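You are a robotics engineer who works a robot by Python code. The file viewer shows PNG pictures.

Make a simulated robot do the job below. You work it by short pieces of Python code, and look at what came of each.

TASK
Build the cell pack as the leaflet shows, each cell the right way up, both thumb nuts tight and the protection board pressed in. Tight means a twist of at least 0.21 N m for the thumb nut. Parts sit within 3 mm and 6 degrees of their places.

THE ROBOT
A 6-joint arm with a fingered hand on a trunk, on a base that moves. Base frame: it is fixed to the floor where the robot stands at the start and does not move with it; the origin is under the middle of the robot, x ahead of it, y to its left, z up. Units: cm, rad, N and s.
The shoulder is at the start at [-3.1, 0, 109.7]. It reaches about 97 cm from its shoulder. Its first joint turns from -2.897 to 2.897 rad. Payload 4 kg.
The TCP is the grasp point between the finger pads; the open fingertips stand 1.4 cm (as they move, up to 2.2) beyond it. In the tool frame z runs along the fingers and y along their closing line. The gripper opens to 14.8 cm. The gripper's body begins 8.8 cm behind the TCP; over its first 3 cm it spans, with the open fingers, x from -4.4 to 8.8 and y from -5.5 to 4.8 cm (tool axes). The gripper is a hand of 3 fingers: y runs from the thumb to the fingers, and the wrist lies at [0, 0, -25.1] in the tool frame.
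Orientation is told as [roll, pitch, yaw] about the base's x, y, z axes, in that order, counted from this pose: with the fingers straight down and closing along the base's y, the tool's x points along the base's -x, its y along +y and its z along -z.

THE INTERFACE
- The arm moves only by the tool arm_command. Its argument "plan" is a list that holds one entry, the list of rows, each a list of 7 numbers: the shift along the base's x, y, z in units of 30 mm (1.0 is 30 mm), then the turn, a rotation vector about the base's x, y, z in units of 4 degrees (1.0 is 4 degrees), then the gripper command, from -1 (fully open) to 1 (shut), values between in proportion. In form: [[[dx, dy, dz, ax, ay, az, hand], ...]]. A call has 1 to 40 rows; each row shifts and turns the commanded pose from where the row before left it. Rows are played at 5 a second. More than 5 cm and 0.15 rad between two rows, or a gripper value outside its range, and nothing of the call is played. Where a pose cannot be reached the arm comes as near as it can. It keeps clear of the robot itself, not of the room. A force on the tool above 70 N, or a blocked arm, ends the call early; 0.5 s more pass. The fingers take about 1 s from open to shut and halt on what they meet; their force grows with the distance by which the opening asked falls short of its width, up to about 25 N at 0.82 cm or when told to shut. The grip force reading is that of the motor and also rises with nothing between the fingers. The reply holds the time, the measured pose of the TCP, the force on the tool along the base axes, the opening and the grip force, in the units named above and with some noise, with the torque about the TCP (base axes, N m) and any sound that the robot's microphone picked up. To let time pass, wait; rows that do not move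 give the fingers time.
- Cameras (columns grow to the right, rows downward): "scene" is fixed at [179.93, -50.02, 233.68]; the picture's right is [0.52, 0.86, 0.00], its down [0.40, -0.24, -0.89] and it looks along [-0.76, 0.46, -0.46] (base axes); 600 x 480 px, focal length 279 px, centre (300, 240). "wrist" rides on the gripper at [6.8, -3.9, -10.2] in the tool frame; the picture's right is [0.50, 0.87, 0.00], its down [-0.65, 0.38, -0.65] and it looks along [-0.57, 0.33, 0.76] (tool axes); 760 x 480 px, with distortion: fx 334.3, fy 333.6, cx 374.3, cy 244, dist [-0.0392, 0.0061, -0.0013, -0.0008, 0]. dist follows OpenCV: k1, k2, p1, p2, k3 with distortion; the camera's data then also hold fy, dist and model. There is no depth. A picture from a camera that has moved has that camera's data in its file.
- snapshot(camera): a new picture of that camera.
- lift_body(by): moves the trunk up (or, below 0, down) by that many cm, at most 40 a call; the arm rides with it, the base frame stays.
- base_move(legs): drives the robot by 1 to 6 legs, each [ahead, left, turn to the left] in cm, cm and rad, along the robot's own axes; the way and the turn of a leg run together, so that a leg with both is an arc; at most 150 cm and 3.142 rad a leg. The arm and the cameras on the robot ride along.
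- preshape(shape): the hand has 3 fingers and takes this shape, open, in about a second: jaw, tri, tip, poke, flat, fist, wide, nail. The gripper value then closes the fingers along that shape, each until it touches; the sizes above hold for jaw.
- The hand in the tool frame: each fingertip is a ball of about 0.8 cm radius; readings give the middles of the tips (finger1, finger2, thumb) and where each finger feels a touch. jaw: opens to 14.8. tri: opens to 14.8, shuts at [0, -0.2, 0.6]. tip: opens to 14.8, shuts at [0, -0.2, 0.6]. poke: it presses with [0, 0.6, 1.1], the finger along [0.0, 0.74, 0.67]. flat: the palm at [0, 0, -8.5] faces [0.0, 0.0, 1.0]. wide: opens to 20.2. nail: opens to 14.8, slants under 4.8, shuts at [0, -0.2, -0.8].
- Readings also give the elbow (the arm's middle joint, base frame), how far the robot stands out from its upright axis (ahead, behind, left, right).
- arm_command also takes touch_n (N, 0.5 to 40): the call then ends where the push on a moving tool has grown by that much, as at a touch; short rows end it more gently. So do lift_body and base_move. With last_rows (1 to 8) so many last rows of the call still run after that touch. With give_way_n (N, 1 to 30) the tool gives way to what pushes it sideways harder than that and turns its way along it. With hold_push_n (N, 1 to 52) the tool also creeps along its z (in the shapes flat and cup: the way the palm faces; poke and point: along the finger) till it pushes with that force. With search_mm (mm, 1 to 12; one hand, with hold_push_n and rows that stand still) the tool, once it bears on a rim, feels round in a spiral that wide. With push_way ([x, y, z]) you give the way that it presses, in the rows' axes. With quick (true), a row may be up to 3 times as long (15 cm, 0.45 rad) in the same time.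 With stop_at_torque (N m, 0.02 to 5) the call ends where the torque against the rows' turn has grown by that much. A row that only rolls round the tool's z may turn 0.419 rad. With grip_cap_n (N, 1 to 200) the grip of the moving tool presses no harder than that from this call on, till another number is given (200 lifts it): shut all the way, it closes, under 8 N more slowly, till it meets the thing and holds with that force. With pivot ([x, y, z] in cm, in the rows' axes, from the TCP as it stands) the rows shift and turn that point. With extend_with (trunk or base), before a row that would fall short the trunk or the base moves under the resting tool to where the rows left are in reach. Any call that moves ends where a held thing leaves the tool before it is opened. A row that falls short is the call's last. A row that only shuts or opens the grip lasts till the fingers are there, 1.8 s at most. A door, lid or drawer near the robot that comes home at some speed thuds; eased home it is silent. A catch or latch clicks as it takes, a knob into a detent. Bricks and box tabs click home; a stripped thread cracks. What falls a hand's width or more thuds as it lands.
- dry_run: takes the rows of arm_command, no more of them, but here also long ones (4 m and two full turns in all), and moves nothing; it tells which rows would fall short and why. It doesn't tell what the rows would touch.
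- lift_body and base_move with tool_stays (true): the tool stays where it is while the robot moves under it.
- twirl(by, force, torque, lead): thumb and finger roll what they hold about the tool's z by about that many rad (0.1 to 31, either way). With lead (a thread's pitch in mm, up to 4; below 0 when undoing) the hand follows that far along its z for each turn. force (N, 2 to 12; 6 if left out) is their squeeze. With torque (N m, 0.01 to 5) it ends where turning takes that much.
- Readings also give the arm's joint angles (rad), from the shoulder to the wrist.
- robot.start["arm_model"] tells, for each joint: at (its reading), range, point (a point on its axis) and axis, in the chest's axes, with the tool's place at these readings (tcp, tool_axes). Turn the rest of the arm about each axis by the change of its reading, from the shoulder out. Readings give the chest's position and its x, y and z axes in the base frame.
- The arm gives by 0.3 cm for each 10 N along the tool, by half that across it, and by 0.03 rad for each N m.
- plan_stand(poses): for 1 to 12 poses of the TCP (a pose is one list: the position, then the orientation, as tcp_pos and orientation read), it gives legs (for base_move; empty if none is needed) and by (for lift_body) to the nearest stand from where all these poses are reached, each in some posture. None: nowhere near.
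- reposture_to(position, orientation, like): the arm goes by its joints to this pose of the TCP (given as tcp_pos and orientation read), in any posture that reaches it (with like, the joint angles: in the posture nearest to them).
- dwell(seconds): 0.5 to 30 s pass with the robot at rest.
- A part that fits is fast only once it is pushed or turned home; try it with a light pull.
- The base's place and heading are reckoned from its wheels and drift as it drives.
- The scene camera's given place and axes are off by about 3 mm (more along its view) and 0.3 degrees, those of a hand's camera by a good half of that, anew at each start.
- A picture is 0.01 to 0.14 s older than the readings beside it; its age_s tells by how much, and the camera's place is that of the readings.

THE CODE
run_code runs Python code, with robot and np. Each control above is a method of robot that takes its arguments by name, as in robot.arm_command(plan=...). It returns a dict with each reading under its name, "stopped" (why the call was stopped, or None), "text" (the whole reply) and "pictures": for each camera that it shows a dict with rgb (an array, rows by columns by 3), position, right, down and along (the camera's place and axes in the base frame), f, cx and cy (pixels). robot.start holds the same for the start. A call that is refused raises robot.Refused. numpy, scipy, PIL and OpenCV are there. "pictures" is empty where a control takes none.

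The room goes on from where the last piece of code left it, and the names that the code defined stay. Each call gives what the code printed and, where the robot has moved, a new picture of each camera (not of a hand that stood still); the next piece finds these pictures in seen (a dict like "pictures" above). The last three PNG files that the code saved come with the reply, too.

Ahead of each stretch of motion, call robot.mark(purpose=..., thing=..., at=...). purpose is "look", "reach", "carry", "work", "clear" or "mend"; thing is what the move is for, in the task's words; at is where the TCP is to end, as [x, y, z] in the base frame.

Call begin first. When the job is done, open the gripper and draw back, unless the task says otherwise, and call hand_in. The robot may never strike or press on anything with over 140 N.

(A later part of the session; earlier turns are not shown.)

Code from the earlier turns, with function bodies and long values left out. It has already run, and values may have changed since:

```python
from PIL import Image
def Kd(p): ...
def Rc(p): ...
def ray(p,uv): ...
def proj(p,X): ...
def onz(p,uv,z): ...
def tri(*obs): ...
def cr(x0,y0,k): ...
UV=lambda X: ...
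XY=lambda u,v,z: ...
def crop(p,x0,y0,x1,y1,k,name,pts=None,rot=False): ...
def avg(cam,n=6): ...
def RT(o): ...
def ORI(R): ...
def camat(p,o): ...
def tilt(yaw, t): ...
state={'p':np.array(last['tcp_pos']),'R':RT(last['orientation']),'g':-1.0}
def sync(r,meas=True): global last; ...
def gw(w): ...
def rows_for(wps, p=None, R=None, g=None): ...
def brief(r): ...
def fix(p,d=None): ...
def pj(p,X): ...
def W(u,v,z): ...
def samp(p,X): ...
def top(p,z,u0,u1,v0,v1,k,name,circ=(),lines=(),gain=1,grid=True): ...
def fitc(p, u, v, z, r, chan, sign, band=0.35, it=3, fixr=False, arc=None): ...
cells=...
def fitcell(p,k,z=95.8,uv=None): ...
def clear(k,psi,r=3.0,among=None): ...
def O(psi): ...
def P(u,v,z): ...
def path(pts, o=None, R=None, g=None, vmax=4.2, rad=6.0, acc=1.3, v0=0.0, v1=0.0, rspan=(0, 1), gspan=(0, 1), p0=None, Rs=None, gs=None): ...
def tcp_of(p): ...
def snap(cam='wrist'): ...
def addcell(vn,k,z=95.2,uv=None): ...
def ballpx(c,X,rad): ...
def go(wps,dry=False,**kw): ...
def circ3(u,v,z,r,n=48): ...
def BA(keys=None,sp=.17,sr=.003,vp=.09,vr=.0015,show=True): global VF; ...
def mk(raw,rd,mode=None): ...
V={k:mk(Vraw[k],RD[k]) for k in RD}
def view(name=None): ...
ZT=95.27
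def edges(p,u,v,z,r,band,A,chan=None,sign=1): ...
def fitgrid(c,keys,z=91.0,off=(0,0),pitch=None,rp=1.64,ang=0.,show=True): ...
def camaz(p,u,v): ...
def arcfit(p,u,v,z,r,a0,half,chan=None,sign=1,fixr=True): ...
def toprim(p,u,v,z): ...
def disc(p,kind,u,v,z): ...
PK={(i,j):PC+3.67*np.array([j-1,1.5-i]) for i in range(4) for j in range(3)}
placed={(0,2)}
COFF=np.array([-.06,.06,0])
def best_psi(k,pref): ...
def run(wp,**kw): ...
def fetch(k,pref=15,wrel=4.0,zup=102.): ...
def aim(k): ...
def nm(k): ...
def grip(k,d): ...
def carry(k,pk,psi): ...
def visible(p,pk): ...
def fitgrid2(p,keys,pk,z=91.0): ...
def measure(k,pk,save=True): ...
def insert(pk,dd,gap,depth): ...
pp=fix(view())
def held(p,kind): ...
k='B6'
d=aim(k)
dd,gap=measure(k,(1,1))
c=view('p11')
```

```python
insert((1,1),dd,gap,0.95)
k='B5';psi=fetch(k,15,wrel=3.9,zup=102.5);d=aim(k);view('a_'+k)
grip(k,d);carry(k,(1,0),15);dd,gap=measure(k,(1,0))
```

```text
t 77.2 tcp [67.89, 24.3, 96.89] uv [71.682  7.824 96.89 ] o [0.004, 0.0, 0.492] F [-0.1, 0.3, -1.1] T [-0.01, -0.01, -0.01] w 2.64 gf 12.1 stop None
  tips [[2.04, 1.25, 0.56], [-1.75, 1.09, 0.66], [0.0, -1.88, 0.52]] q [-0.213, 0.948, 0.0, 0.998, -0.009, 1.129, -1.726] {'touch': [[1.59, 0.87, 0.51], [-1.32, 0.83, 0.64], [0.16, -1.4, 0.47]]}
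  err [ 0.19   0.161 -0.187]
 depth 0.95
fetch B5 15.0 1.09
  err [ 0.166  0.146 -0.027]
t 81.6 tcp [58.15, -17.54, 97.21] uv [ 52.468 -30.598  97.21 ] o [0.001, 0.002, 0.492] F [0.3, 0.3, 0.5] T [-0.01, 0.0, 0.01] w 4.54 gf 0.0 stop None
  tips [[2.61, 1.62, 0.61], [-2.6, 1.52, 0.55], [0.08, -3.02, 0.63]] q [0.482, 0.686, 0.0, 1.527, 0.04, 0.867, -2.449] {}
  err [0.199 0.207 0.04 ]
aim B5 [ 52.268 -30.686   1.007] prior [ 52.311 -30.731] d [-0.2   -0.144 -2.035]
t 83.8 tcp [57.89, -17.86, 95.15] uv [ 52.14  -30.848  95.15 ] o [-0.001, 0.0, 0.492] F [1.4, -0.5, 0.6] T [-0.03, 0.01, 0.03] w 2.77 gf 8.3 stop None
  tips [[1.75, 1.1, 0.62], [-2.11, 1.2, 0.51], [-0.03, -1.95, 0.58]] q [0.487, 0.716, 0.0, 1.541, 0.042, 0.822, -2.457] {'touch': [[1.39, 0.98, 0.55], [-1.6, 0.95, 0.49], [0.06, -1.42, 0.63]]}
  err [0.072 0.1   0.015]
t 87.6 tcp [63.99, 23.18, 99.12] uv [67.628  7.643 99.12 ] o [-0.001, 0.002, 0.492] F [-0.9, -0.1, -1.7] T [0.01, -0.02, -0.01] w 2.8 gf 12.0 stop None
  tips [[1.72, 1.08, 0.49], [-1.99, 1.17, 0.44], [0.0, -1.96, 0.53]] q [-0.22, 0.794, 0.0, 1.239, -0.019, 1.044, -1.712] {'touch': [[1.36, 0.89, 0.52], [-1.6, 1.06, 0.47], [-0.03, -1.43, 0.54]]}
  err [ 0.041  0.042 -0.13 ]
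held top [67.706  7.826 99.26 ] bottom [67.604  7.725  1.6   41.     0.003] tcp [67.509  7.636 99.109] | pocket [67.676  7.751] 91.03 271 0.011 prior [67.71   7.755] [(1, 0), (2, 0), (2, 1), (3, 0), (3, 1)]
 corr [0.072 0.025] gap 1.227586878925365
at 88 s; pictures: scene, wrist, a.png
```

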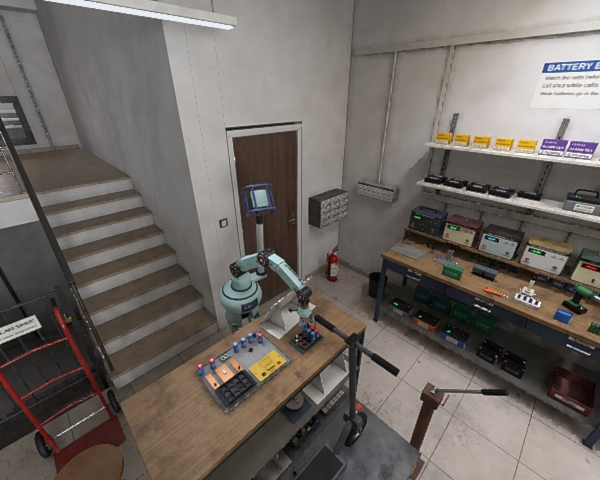

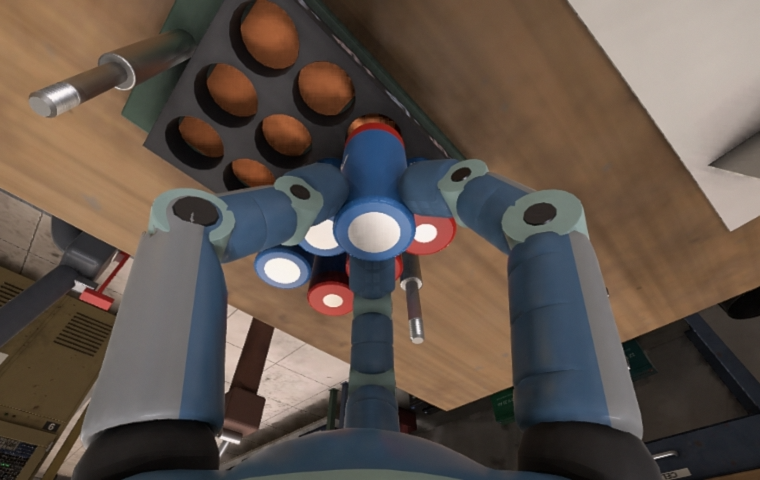

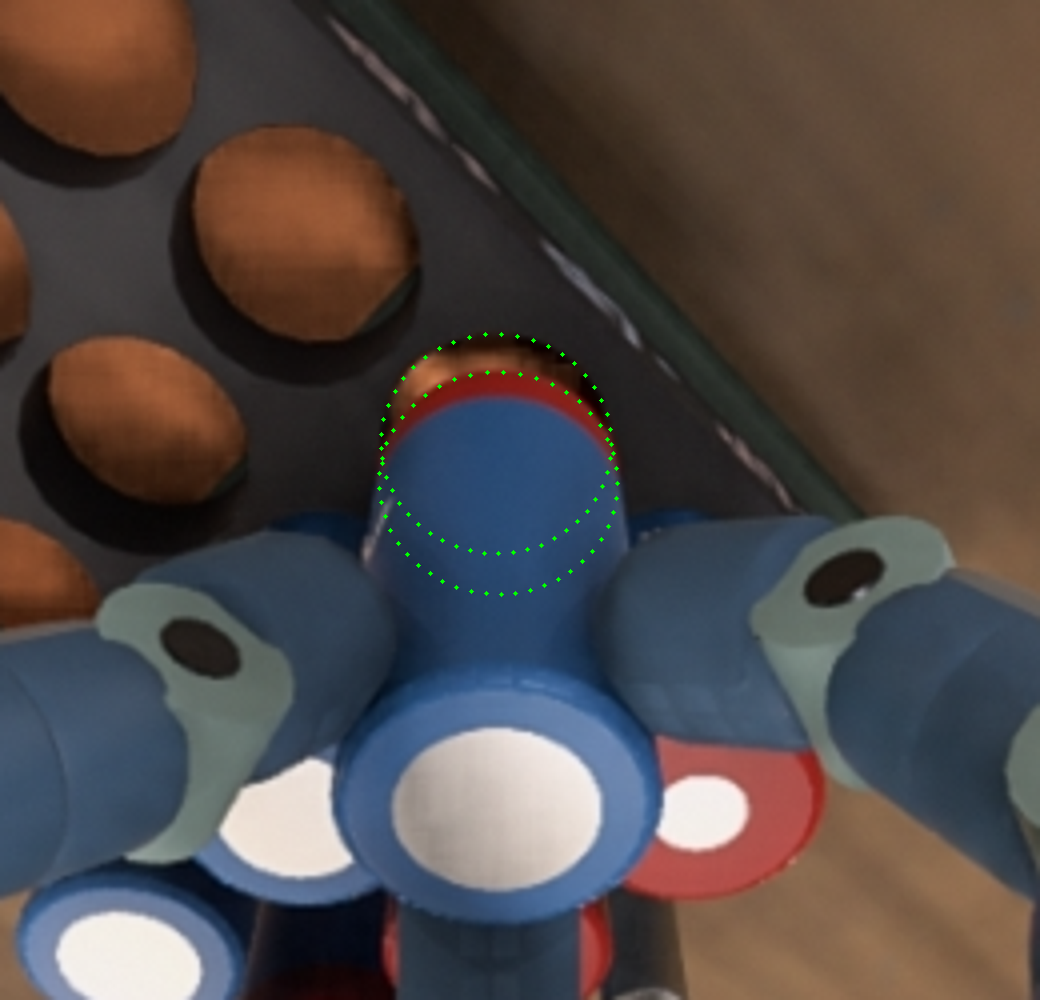

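```python
insert((1,0),dd,gap,0.95)
k='R1';psi=fetch(k,15,wrel=3.9,zup=102.5);d=aim(k);view('a_'+k)
grip(k,d);carry(k,(2,2),15);dd,gap=measure(k,(2,2))
```

```text
t 89.4 tcp [63.98, 23.19, 97.1] uv [67.621  7.655 97.1  ] o [-0.001, 0.0, 0.492] F [0.7, 0.5, -1.3] T [0.02, 0.0, 0.01] w 2.8 gf 11.8 stop None
  tips [[1.72, 1.08, 0.49], [-1.99, 1.17, 0.44], [0.0, -1.96, 0.53]] q [-0.22, 0.822, 0.0, 1.246, -0.019, 1.005, -1.712] {'touch': [[1.32, 0.91, 0.48], [-1.66, 0.99, 0.53], [0.04, -1.43, 0.49]]}
  err [-0.039  0.029  0.028]
 depth 0.95
fetch R1 15.0 2.84
  err [-0.036  0.038  0.028]
t 93.4 tcp [53.68, -4.49, 97.04] uv [ 51.159 -16.866  97.04 ] o [-0.001, 0.0, 0.492] F [-0.8, -0.1, -0.3] T [-0.04, 0.02, 0.02] w 4.54 gf 0.0 stop None
  tips [[2.57, 1.52, 0.55], [-2.62, 1.49, 0.59], [-0.03, -2.95, 0.58]] q [0.262, 0.522, 0.0, 1.84, 0.024, 0.712, -2.222] {}
  err [-0.102  0.08  -0.13 ]
aim R1 [ 51.318 -16.956   0.605] prior [ 51.303 -16.872] d [ 0.123 -0.155 -1.859]
t 95.8 tcp [53.89, -4.53, 95.13] uv [ 51.354 -16.953  95.13 ] o [-0.001, 0.0, 0.492] F [-0.1, 0.3, -0.2] T [-0.01, 0.05, -0.01] w 2.76 gf 8.5 stop None
  tips [[1.93, 1.03, 0.63], [-1.89, 1.16, 0.58], [-0.02, -1.9, 0.49]] q [0.265, 0.56, 0.0, 1.838, 0.026, 0.675, -2.227] {'touch': [[1.44, 0.8, 0.54], [-1.48, 0.92, 0.65], [-0.03, -1.43, 0.54]]}
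  err [-0.029  0.146 -0.181]
t 99.2 tcp [71.82, 21.43, 99.18] uv [74.836  4.118 99.18 ] o [-0.001, 0.002, 0.492] F [-0.4, 0.4, -2.0] T [-0.02, -0.04, 0.03] w 2.76 gf 11.7 stop None
  tips [[1.93, 1.03, 0.63], [-1.89, 1.16, 0.58], [-0.01, -1.87, 0.5]] q [-0.155, 1.052, 0.0, 0.717, -0.012, 1.304, -1.784] {'touch': [[1.36, 0.82, 0.61], [-1.52, 0.83, 0.5], [0.04, -1.35, 0.55]]}
  err [-0.092  0.187 -0.07 ]
held top [74.875  4.168 99.16 ] bottom [74.899  4.011  1.6   41.     0.006] tcp [74.819  4.063 99.149] | pocket [75.028  4.173] 91.01 257 0.01 prior [75.05   4.085] [(2, 0), (2, 1), (2, 2), (3, 1), (3, 2)]
 corr [0.129 0.162] gap 1.1468371238057387
at 99 s; pictures: scene, wrist, a.png
```

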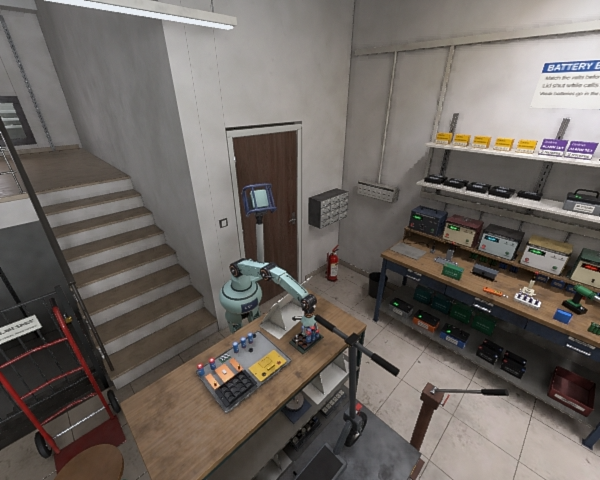

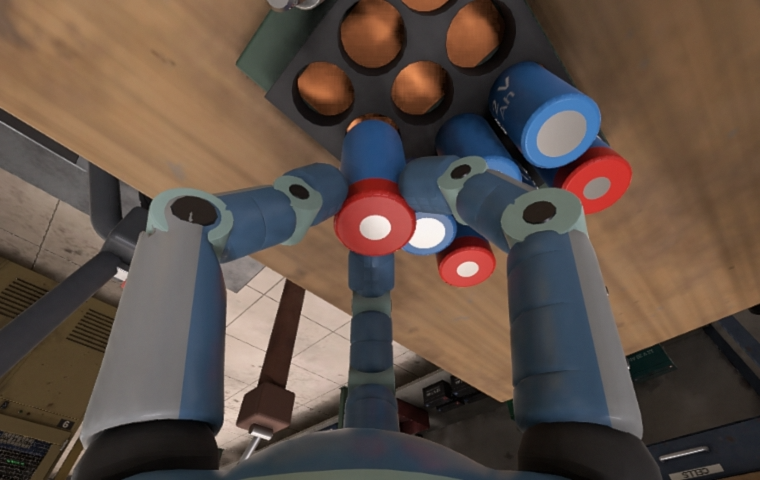

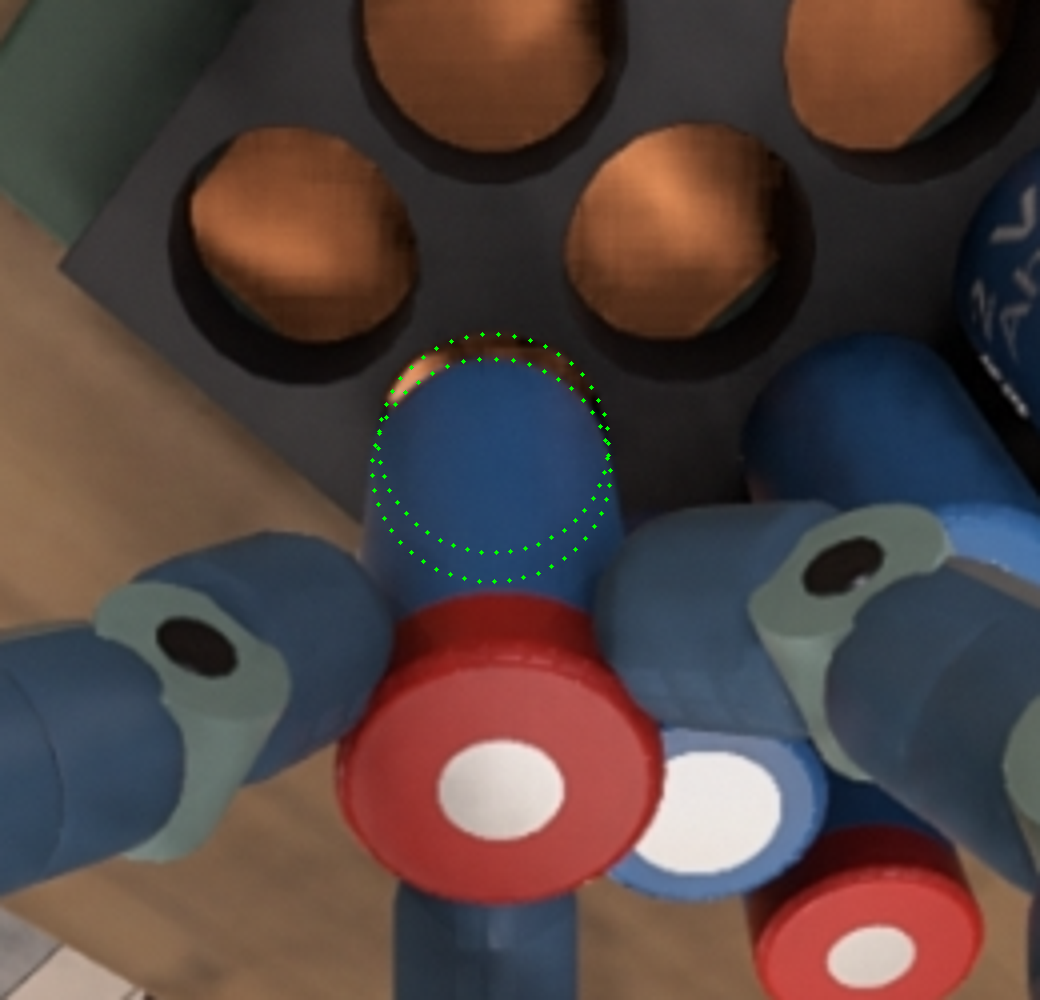

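```python
insert((2,2),dd,gap,1.15)
k='R5';psi=fetch(k,10,wrel=3.9,zup=102.5);d=aim(k);view('a_'+k)
grip(k,d);carry(k,(2,1),15);dd,gap=measure(k,(2,1))
```

```text
t 101.1 tcp [72.07, 21.52, 96.81] uv [75.1    4.148 96.81 ] o [-0.001, 0.002, 0.492] F [-0.3, 0.4, -2.3] T [-0.03, 0.0, 0.01] w 2.76 gf 12.1 stop None
  tips [[1.93, 1.03, 0.63], [-1.89, 1.17, 0.61], [-0.01, -1.87, 0.5]] q [-0.157, 1.086, 0.0, 0.717, -0.014, 1.271, -1.782] {'touch': [[1.32, 0.83, 0.69], [-1.48, 0.91, 0.51], [0.01, -1.34, 0.47]]}
  err [ 0.043  0.054 -0.143]
 depth 1.15
fetch R5 10.0 1.48
  err [ 0.002  0.012 -0.063]
t 106.6 tcp [57.06, -36.62, 97.06] uv [ 46.965 -48.899  97.06 ] o [0.002, 0.002, 0.413] F [0.8, 0.0, 0.2] T [0.03, -0.01, -0.01] w 4.27 gf 0.2 stop None
  tips [[2.53, 1.51, 0.55], [-2.61, 1.52, 0.52], [0.02, -3.05, 0.65]] q [0.766, 0.92, 0.0, 1.087, 0.054, 1.087, -2.653] {}
  err [-0.059 -0.047 -0.11 ]
aim R5 [ 47.081 -48.866   0.61 ] prior [ 47.073 -48.783] d [ 0.081  0.007 -1.874]
t 108.7 tcp [57.05, -36.62, 95.1] uv [ 46.955 -48.897  95.1  ] o [0.002, 0.002, 0.413] F [0.5, -0.2, -0.3] T [-0.02, 0.01, -0.02] w 2.61 gf 8.8 stop None
  tips [[1.87, 1.1, 0.62], [-1.93, 1.13, 0.58], [0.01, -2.01, 0.58]] q [0.764, 0.944, 0.0, 1.096, 0.054, 1.052, -2.655] {'touch': [[1.36, 0.9, 0.58], [-1.44, 0.93, 0.61], [0.1, -1.37, 0.53]]}
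  err [-0.15  -0.051 -0.196]
t 113.4 tcp [68.43, 20.52, 99.29] uv [71.327  4.023 99.29 ] o [0.0, 0.003, 0.496] F [0.1, 0.4, -2.3] T [-0.06, 0.0, 0.02] w 2.66 gf 12.3 stop None
  tips [[1.82, 1.16, 0.49], [-1.93, 1.13, 0.58], [0.01, -1.97, 0.61]] q [-0.157, 0.899, 0.0, 1.025, -0.012, 1.15, -1.782] {'touch': [[1.47, 0.91, 0.53], [-1.42, 0.89, 0.58], [-0.05, -1.4, 0.58]]}
  err [0.07  0.091 0.04 ]
held top [71.311  4.091 99.451] bottom [71.248  4.015  1.6   41.     0.008] tcp [71.243  4.005 99.295] | pocket [71.377  4.096] 91.13 269 0.011 prior [71.38   4.085] [(2, 0), (2, 1), (3, 0), (3, 1), (3, 2)]
 corr [0.129 0.081] gap 1.323717353504648
at 113 s; pictures: scene, wrist, a.png
```

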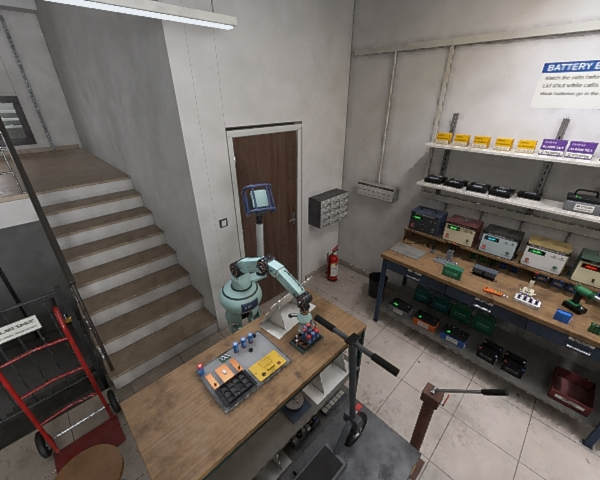

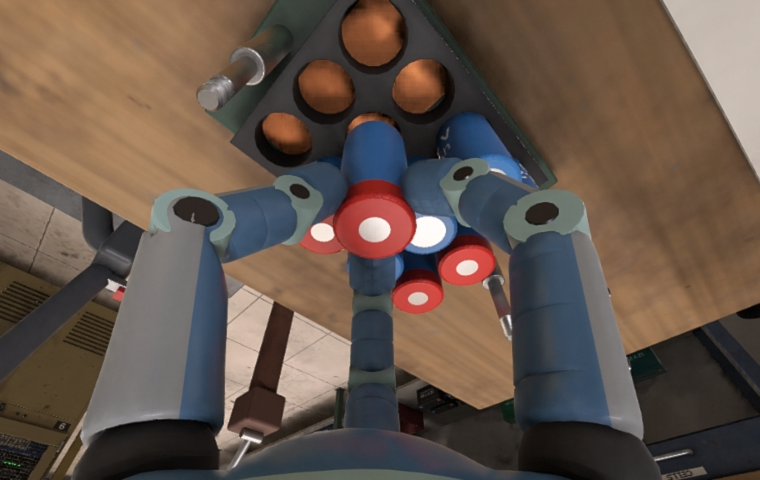

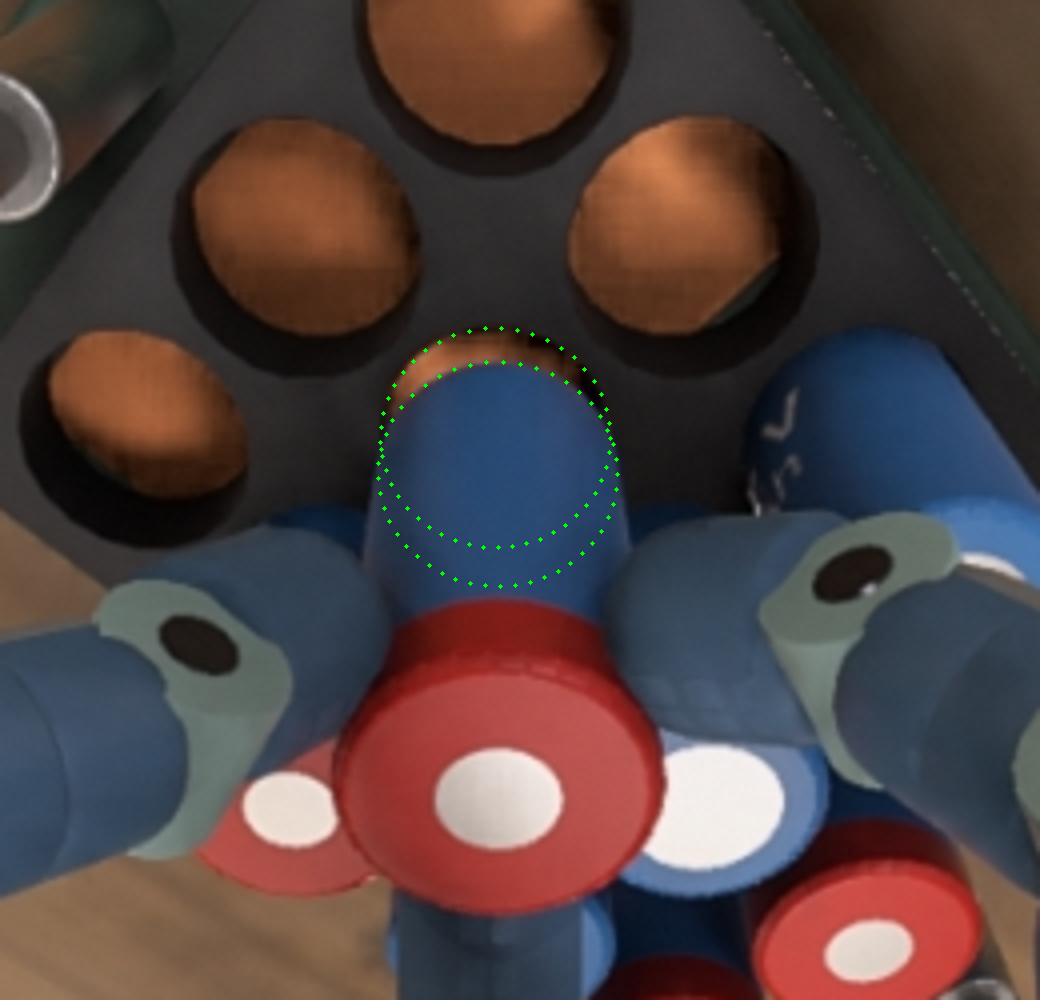

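```python
print(np.array(disc(fix(V['a_R5']),'R',*cells['R6'],ZT)),cells['R6'])
insert((2,1),dd,gap,0.95)
k='R6';psi=fetch(k,5,wrel=3.9,zup=102.5);d=aim(k);view('a_'+k)
grip(k,d);carry(k,(2,0),15);dd,gap=measure(k,(2,0))
```

```text
[ 45.944 -55.698   0.609] (np.float64(45.973061580066236), np.float64(-55.53343696216544))
t 115.2 tcp [68.6, 20.53, 96.84] uv [71.495  3.993 96.84 ] o [0.0, 0.003, 0.496] F [-0.3, 0.2, -1.6] T [0.03, 0.01, -0.02] w 2.66 gf 12.3 stop None
  tips [[1.82, 1.16, 0.49], [-1.93, 1.13, 0.58], [0.01, -1.97, 0.61]] q [-0.157, 0.934, 0.0, 1.025, -0.012, 1.115, -1.782] {'touch': [[1.43, 0.93, 0.57], [-1.41, 0.91, 0.6], [-0.1, -1.38, 0.6]]}
  err [ 0.108 -0.02  -0.136]
 depth 0.95
fetch R6 5.0 9
  err [ 0.041 -0.127 -0.166]
t 120.8 tcp [57.81, -43.43, 97.16] uv [ 46.109 -55.697  97.16 ] o [-0.001, 0.003, 0.322] F [-0.3, -0.1, 0.2] T [0.02, -0.02, 0.02] w 4.48 gf 0.0 stop None
  tips [[2.59, 1.47, 0.58], [-2.61, 1.48, 0.63], [0.0, -3.08, 0.59]] q [0.836, 1.115, 0.0, 0.691, 0.051, 1.288, -2.623] {}
  err [ 0.19  -0.099 -0.01 ]
aim R6 [ 45.945 -55.668   0.609] prior [ 45.973 -55.533] d [-0.182 -0.001 -1.923]
t 122.9 tcp [57.53, -43.33, 95.21] uv [ 45.86  -55.535  95.21 ] o [-0.001, 0.003, 0.322] F [0.3, 0.0, -0.1] T [-0.04, -0.03, 0.01] w 2.77 gf 8.6 stop None
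  tips [[1.84, 0.98, 0.54], [-2.05, 1.23, 0.61], [0.03, -2.01, 0.6]] q [0.838, 1.126, 0.0, 0.728, 0.051, 1.243, -2.625] {'touch': [[1.33, 0.79, 0.62], [-1.46, 0.93, 0.59], [0.06, -1.51, 0.56]]}
  err [ 0.124  0.065 -0.037]
t 127.7 tcp [64.77, 19.56, 99.2] uv [67.544  3.941 99.2  ] o [0.001, 0.002, 0.495] F [-0.6, -0.2, -1.7] T [0.0, -0.02, 0.02] w 2.72 gf 12.1 stop None
  tips [[1.62, 0.98, 0.46], [-2.05, 1.23, 0.61], [0.03, -2.01, 0.6]] q [-0.161, 0.787, 0.0, 1.25, -0.014, 1.038, -1.778] {'touch': [[1.27, 0.82, 0.51], [-1.61, 0.83, 0.61], [0.05, -1.54, 0.58]]}
  err [-0.043  0.01  -0.05 ]
held top [67.653  4.027 99.201] bottom [67.456  4.117  1.6   41.     0.006] tcp [67.495  4.02  99.167] | pocket [67.619  4.149] 91.06 161 0.012 prior [67.71   4.085] [(2, 0), (3, 0), (3, 1)]
 corr [0.163 0.031] gap 1.1456575032423046
at 128 s; pictures: scene, wrist, a.png
```

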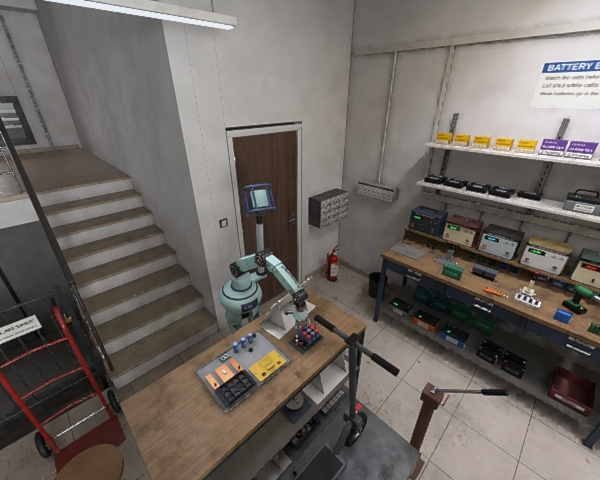

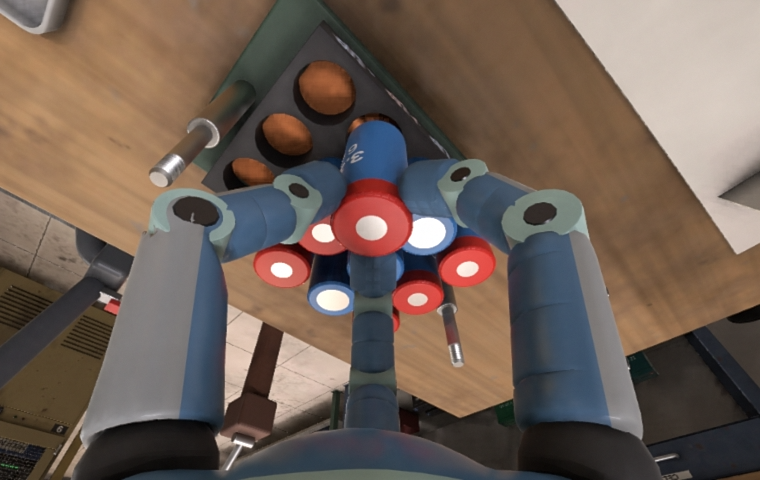

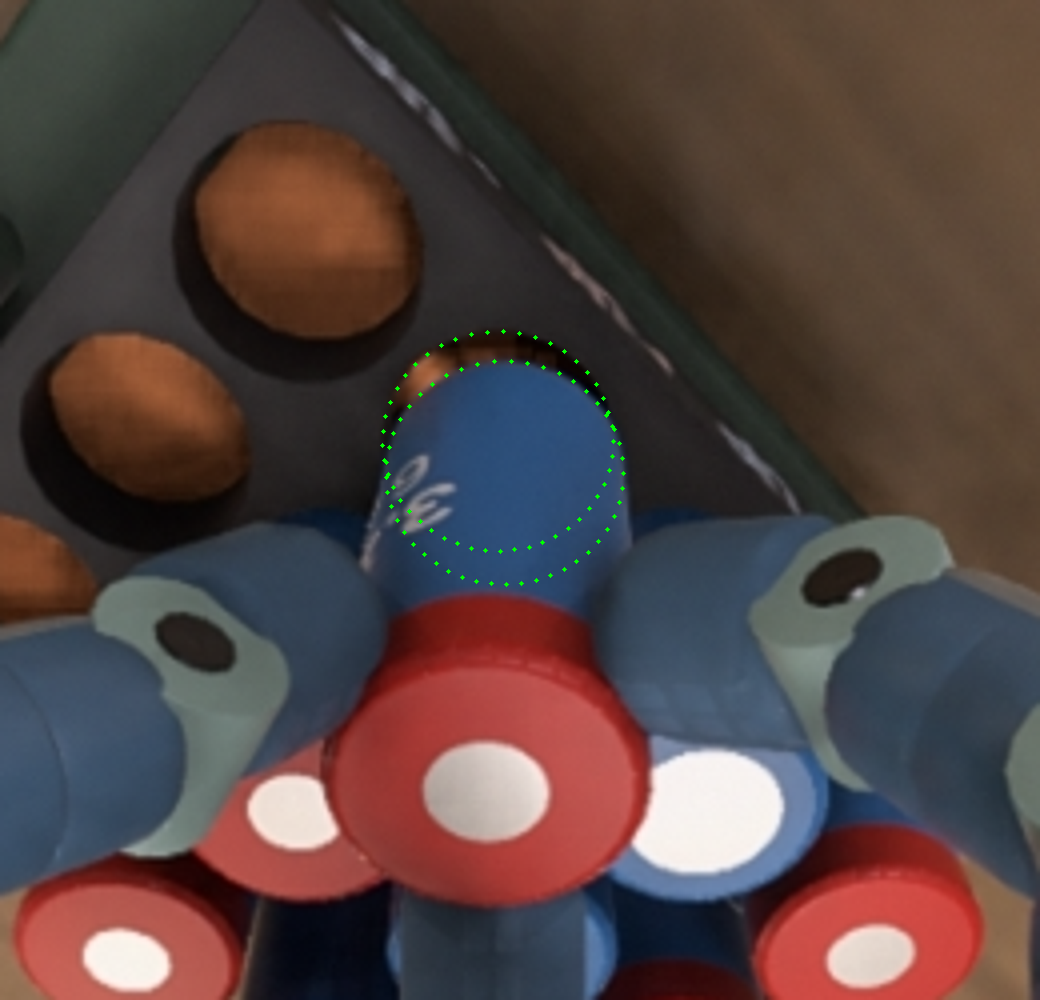

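```python
def carry(k,pk,psi):
    u,v=PK[pk];cur=UV(state['p']);zc=108. if pk[1]>0 else 105.
    tg=P(u-.08,v-.08,99.25)-RT(O(psi))@COFF
    pts=[P(cur[0],cur[1],105.6),P(60,min(-17,cur[1]+4),zc)]
    if pk[1]>0: pts+=[P(u-3,-6,zc+.2),P(u-.4,v-.15,zc),tg];rad=[2.2,7,4,2.0]
    else: pts+=[P(65.5,-9,zc),P(u-.7,v-.5,zc-.3),tg];rad=[2.2,7,4,2.0]
    robot.mark(purpose="carry",thing=nm(k),at=list(P(u,v,97)))
    r=run(path(pts,o=O(psi),rad=rad,rspan=(.2,.85),vmax=4.2,acc=1.3));assert not r['stopped'] and r['width']>2.5
view('p20')
insert((2,0),dd+np.array([-.015,0]),gap,0.95)
k='B4';psi=fetch(k,15,wrel=3.9,zup=102.5);d=aim(k);view('a_'+k)
grip(k,d);carry(k,(3,2),15);dd,gap=measure(k,(3,2));view('p32');
```

```text
t 129.6 tcp [64.94, 19.74, 97.13] uv [67.751  4.077 97.13 ] o [0.001, 0.002, 0.495] F [-0.4, 0.3, -0.7] T [0.0, -0.01, 0.01] w 2.72 gf 11.7 stop None
  tips [[1.7, 1.06, 0.53], [-2.05, 1.23, 0.61], [0.03, -2.01, 0.6]] q [-0.161, 0.819, 0.0, 1.253, -0.014, 1.004, -1.778] {'touch': [[1.3, 0.82, 0.52], [-1.57, 0.87, 0.58], [0.03, -1.52, 0.62]]}
  err [ 0.016  0.114 -0.024]
 depth 0.95
fetch B4 15.0 1.34
  err [0.035 0.109 0.026]
t 134.0 tcp [52.88, -20.62, 96.91] uv [ 46.625 -32.366  96.91 ] o [0.001, 0.002, 0.495] F [-0.1, 0.1, 0.5] T [0.0, 0.01, 0.02] w 4.47 gf 0.2 stop None
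  tips [[2.52, 1.48, 0.63], [-2.57, 1.49, 0.59], [0.01, -3.12, 0.53]] q [0.572, 0.609, 0.0, 1.691, 0.052, 0.784, -2.553] {}
  err [ 0.136  0.051 -0.26 ]
aim B4 [ 46.635 -32.399   1.004] prior [ 46.532 -32.343] d [ 0.065 -0.134 -1.743]
t 136.2 tcp [52.78, -20.73, 95.3] uv [ 46.502 -32.45   95.3  ] o [-0.001, 0.002, 0.495] F [-0.3, -0.4, 0.1] T [0.0, 0.02, 0.02] w 2.82 gf 8.3 stop None
  tips [[1.91, 1.04, 0.45], [-1.9, 1.07, 0.56], [0.01, -1.95, 0.57]] q [0.572, 0.642, 0.0, 1.689, 0.052, 0.752, -2.555] {'touch': [[1.42, 0.77, 0.49], [-1.35, 0.92, 0.62], [0.04, -1.44, 0.47]]}
  err [-0.051  0.101 -0.127]
t 140.4 tcp [72.67, 17.68, 99.21] uv [74.789  0.273 99.21 ] o [0.001, 0.002, 0.495] F [-0.1, 0.0, 0.0] T [0.0, 0.01, -0.01] w 2.69 gf 12.1 stop None
  tips [[1.91, 1.14, 0.47], [-1.9, 1.07, 0.56], [0.06, -1.86, 0.51]] q [-0.103, 1.052, 0.0, 0.717, -0.009, 1.306, -1.841] {'touch': [[1.41, 0.82, 0.44], [-1.38, 1.04, 0.58], [-0.09, -1.42, 0.49]]}
  err [-0.138  0.012 -0.04 ]
held top [74.853  0.321 99.242] bottom [74.855  0.335  1.6   41.     0.003] tcp [74.892  0.272 99.211] | pocket [75.083  0.291] 91.1 147 0.011 prior [75.05   0.415] [(3, 0), (3, 1), (3, 2)]
 corr [ 0.229 -0.044] gap 1.1429388269703509
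at 140 s; pictures: scene, wrist, a.png
```

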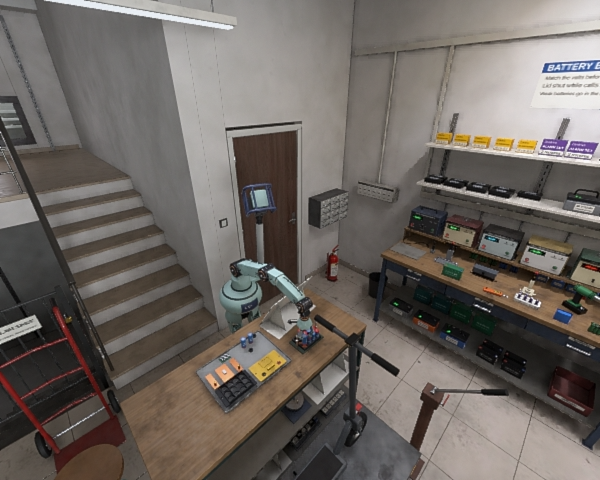

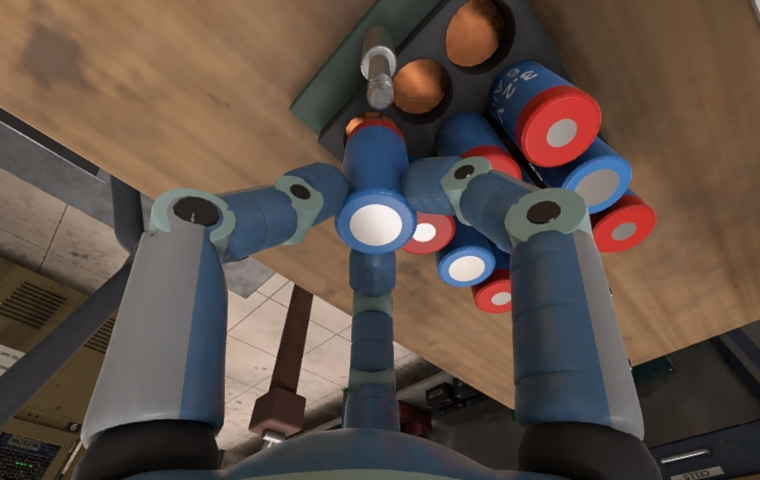

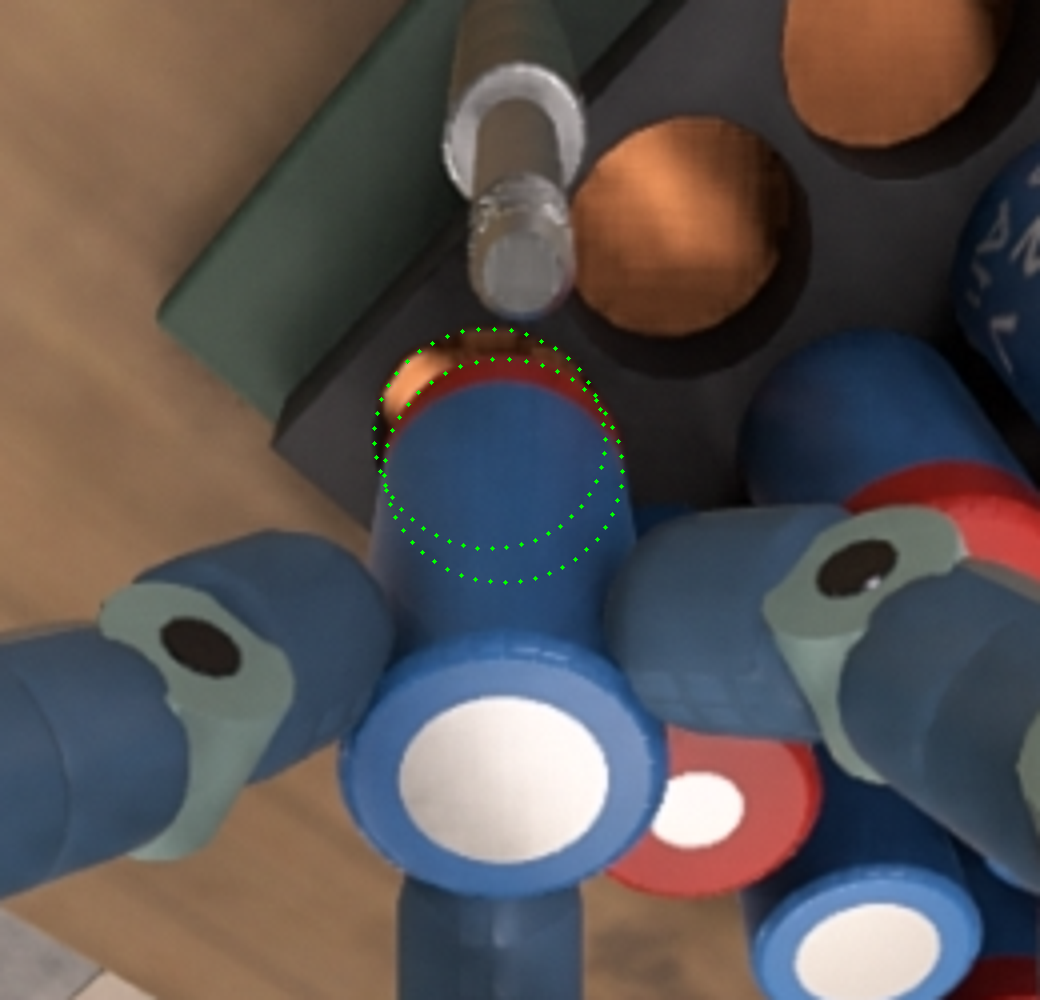

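```python
insert((3,2),dd,gap,1.15)
k='B3';psi=fetch(k,35,wrel=3.9,zup=102.7);d=aim(k);view('a_'+k)
top(V['p20'],99.5,69,74,-5.5,-.5,100,'a.png');top(V['p32'],99.5,69,74,-5.5,-.5,100,'b.png')
A=np.hstack([np.array(Image.open(f)) for f in ('a.png','b.png')])
top(V['p20'],95.0,69,74,-5.5,-.5,100,'a.png');top(V['p32'],95.0,69,74,-5.5,-.5,100,'b.png')
B=np.hstack([np.array(Image.open(f)) for f in ('a.png','b.png')]);Image.fromarray(np.vstack([A,B])).save('c.png')
```

```text
t 142.1 tcp [73.12, 17.75, 96.83] uv [75.243  0.237 96.83 ] o [0.001, 0.002, 0.495] F [1.1, -0.1, -0.7] T [-0.01, -0.02, 0.01] w 2.68 gf 12.1 stop None
  tips [[1.91, 1.14, 0.47], [-1.85, 1.15, 0.54], [0.06, -1.86, 0.51]] q [-0.101, 1.086, 0.0, 0.716, -0.009, 1.272, -1.841] {'touch': [[1.44, 0.91, 0.41], [-1.36, 0.94, 0.54], [-0.03, -1.4, 0.46]]}
  err [ 0.087  0.019 -0.127]
 depth 1.15
fetch B3 20.0 1.01
  err [ 0.097  0.017 -0.127]
t 146.7 tcp [51.46, -15.25, 97.15] uv [ 46.495 -26.813  97.15 ] o [0.002, -0.002, 0.579] F [0.0, -1.1, 0.1] T [0.02, 0.03, 0.02] w 4.48 gf 0.0 stop None
  tips [[2.65, 1.58, 0.54], [-2.62, 1.62, 0.67], [0.0, -3.04, 0.61]] q [0.487, 0.538, 0.0, 1.82, 0.051, 0.723, -2.557] {}
  err [-0.202 -0.007 -0.02 ]
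aim B3 [ 46.767 -26.707   1.009] prior [ 46.732 -26.729] d [ 0.222  0.087 -1.953]
at 147 s; pictures: scene, wrist, a.png, b.png, c.png
```

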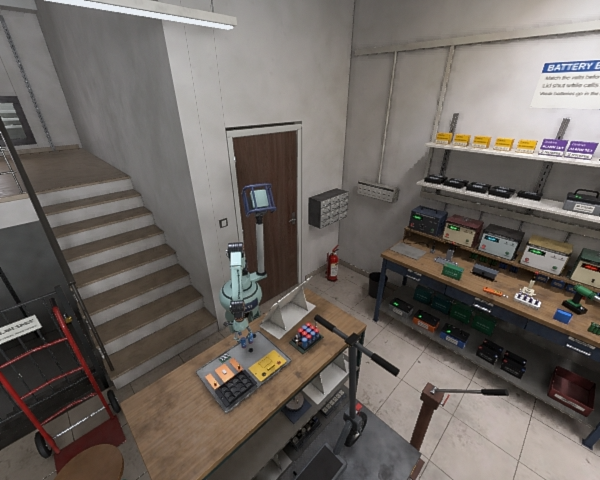

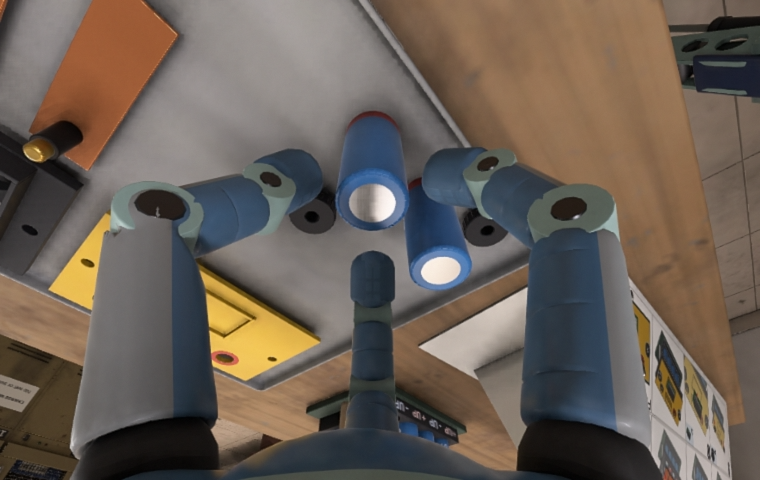

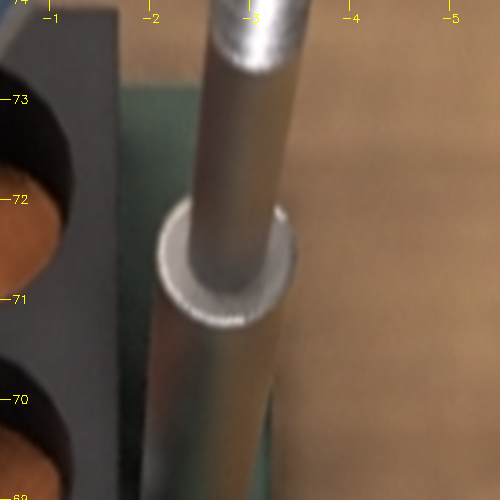

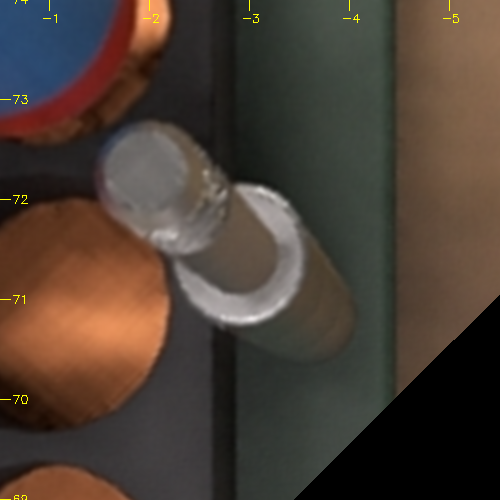

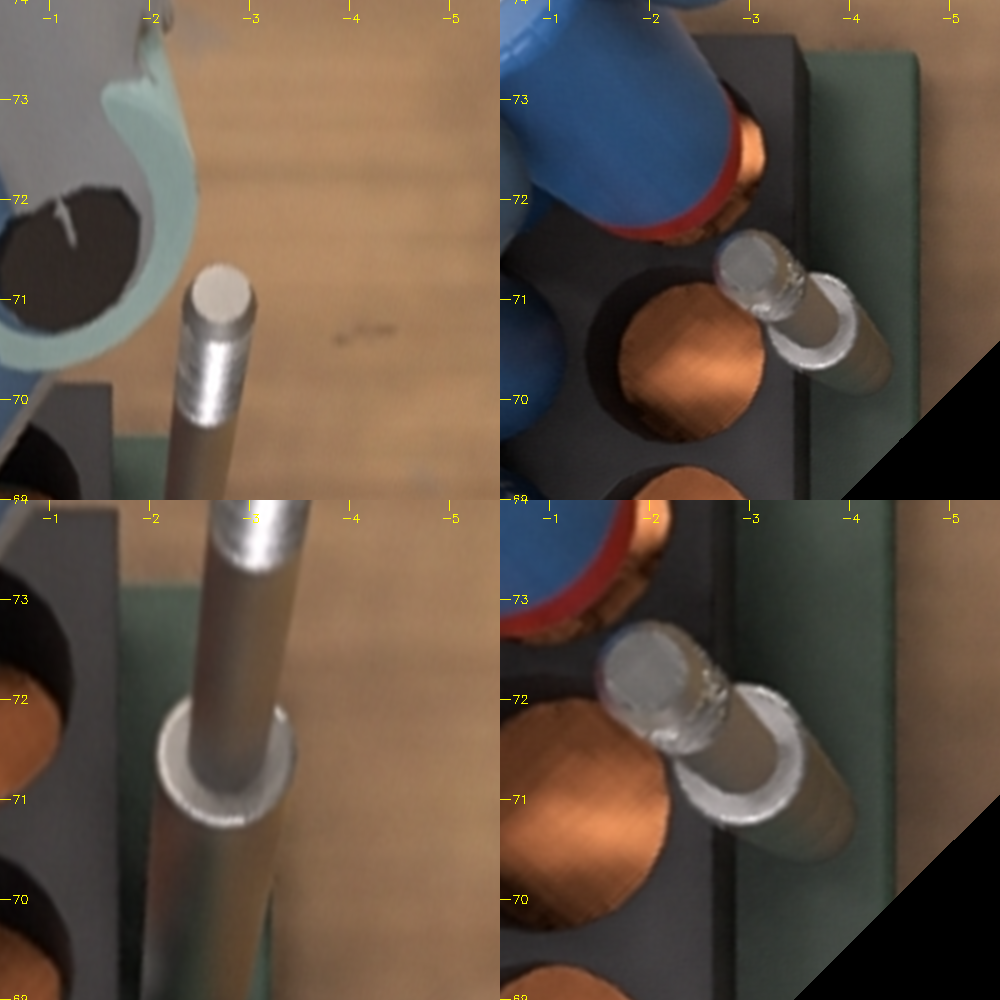

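```python
grip(k,d)
_pk=PK[3,1].copy();PK[3,1]=_pk+[.1,.03]
carry(k,(3,1),35);PK[3,1]=_pk
dd,gap=measure(k,(3,1));view('p31');
```

```text
t 149.0 tcp [51.84, -14.89, 95.26] uv [ 46.948 -26.551  95.26 ] o [0.002, -0.002, 0.579] F [0.6, 0.4, 0.4] T [-0.01, 0.0, 0.02] w 2.83 gf 8.6 stop None
  tips [[1.9, 1.06, 0.62], [-1.79, 0.97, 0.59], [0.0, -2.2, 0.56]] q [0.478, 0.576, 0.0, 1.82, 0.052, 0.682, -2.55] {'touch': [[1.41, 0.79, 0.68], [-1.3, 0.72, 0.64], [0.06, -1.67, 0.4]]}
  err [0.03  0.168 0.043]
t 152.8 tcp [69.44, 16.98, 99.29] uv [71.485  0.345 99.29 ] o [0.002, 0.001, 0.844] F [-0.1, -0.7, -1.7] T [0.0, 0.02, 0.0] w 2.83 gf 12.3 stop None
  tips [[1.88, 0.99, 0.63], [-1.66, 0.97, 0.61], [0.0, -2.2, 0.56]] q [-0.101, 0.902, 0.0, 1.016, -0.007, 1.155, -2.192] {'touch': [[1.41, 0.73, 0.55], [-1.37, 0.63, 0.64], [0.02, -1.63, 0.57]]}
  err [0.1   0.063 0.04 ]
held top [71.437  0.074 99.442] bottom [71.491  0.133  1.6   40.     0.004] tcp [71.429  0.294 99.302] | pocket [71.442  0.371] 91.01 100 0.01 prior [71.38   0.415] [(3, 0), (3, 1)]
 corr [-0.049  0.238] gap 1.4322003309738705
at 153 s; pictures: scene, wrist, a.png
```

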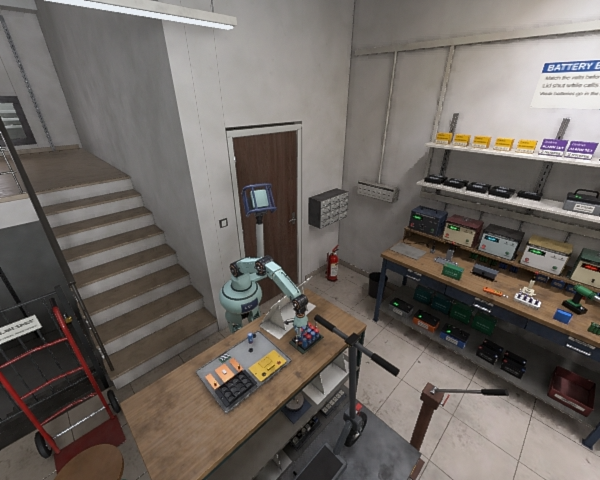

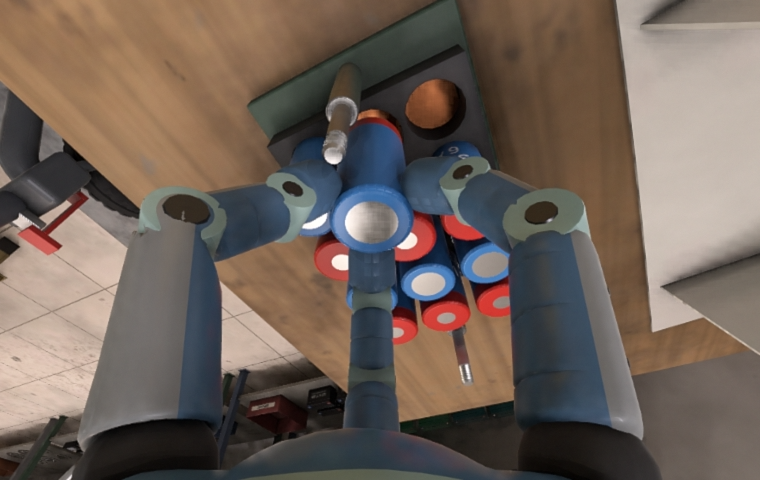

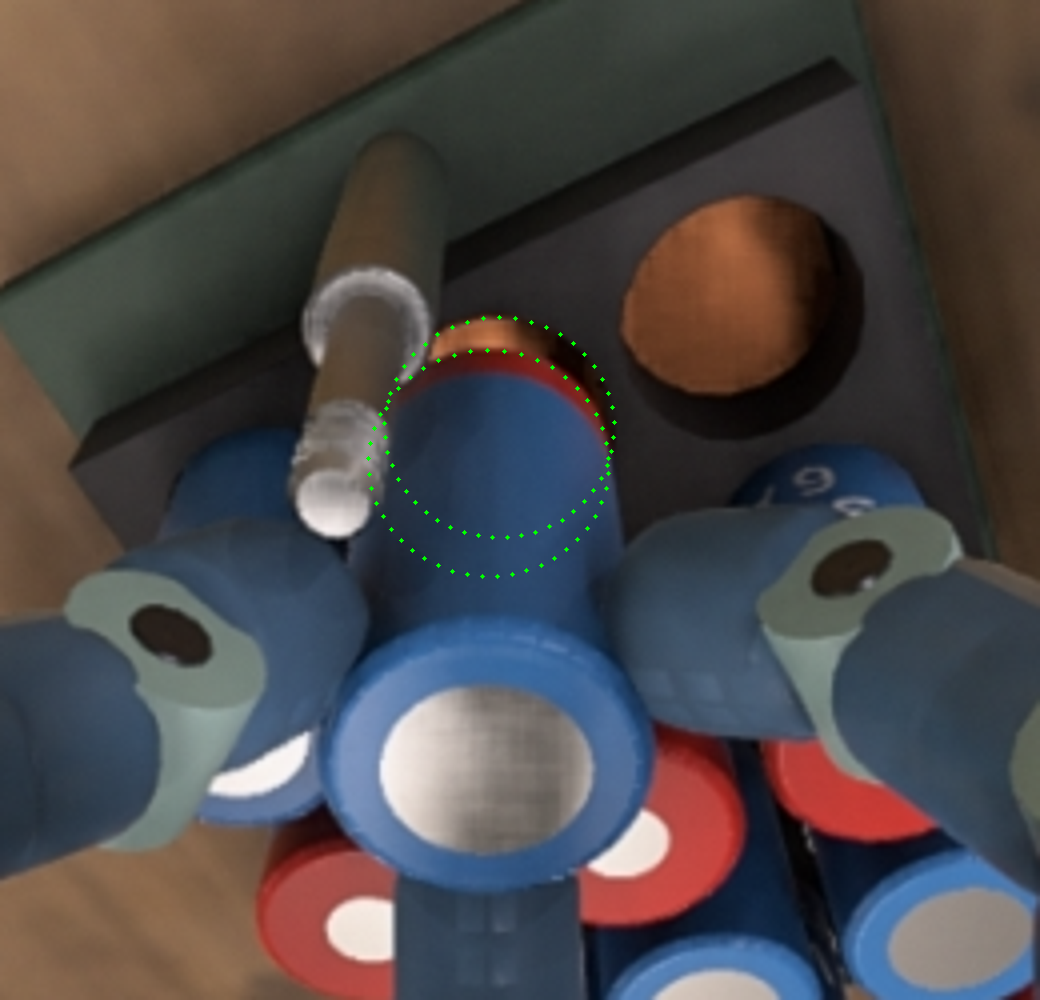

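```python
insert((3,1),dd,gap,0.55)
k='B2';psi=fetch(k,15,wrel=3.8,zup=103);d=aim(k);view('a_'+k)
crop(seen['scene'] if False else snap('scene'),282,312,332,360,16,'b.png')
```

```text
t 154.3 tcp [69.41, 17.09, 97.34] uv [71.482  0.459 97.34 ] o [0.0, -0.001, 0.844] F [1.2, -0.6, -0.3] T [0.0, -0.03, -0.03] w 2.84 gf 11.4 stop None
  tips [[1.9, 1.08, 0.64], [-1.77, 0.91, 0.7], [0.0, -2.2, 0.56]] q [-0.105, 0.923, 0.0, 1.033, -0.007, 1.115, -2.189] {'touch': [[1.42, 0.73, 0.6], [-1.36, 0.77, 0.58], [0.05, -1.68, 0.51]]}
  err [ 0.145 -0.061  0.072]
 depth 0.55
fetch B2 15.0 9
  err [-0.026  0.     0.002]
t 158.9 tcp [50.42, -9.96, 97.17] uv [ 46.715 -21.426  97.17 ] o [0.004, -0.001, 0.5] F [-0.2, 1.2, 0.2] T [0.0, 0.0, -0.01] w 4.53 gf 0.1 stop None
  tips [[2.64, 1.45, 0.6], [-2.66, 1.57, 0.59], [-0.1, -3.0, 0.6]] q [0.393, 0.483, 0.0, 1.916, 0.047, 0.677, -2.377] {}
  err [ 0.021 -0.03   0.   ]
aim B2 [ 46.758 -21.302   1.003] prior [ 46.736 -21.323] d [-0.002  0.073 -1.938]
at 159 s; pictures: scene, wrist, b.png
```

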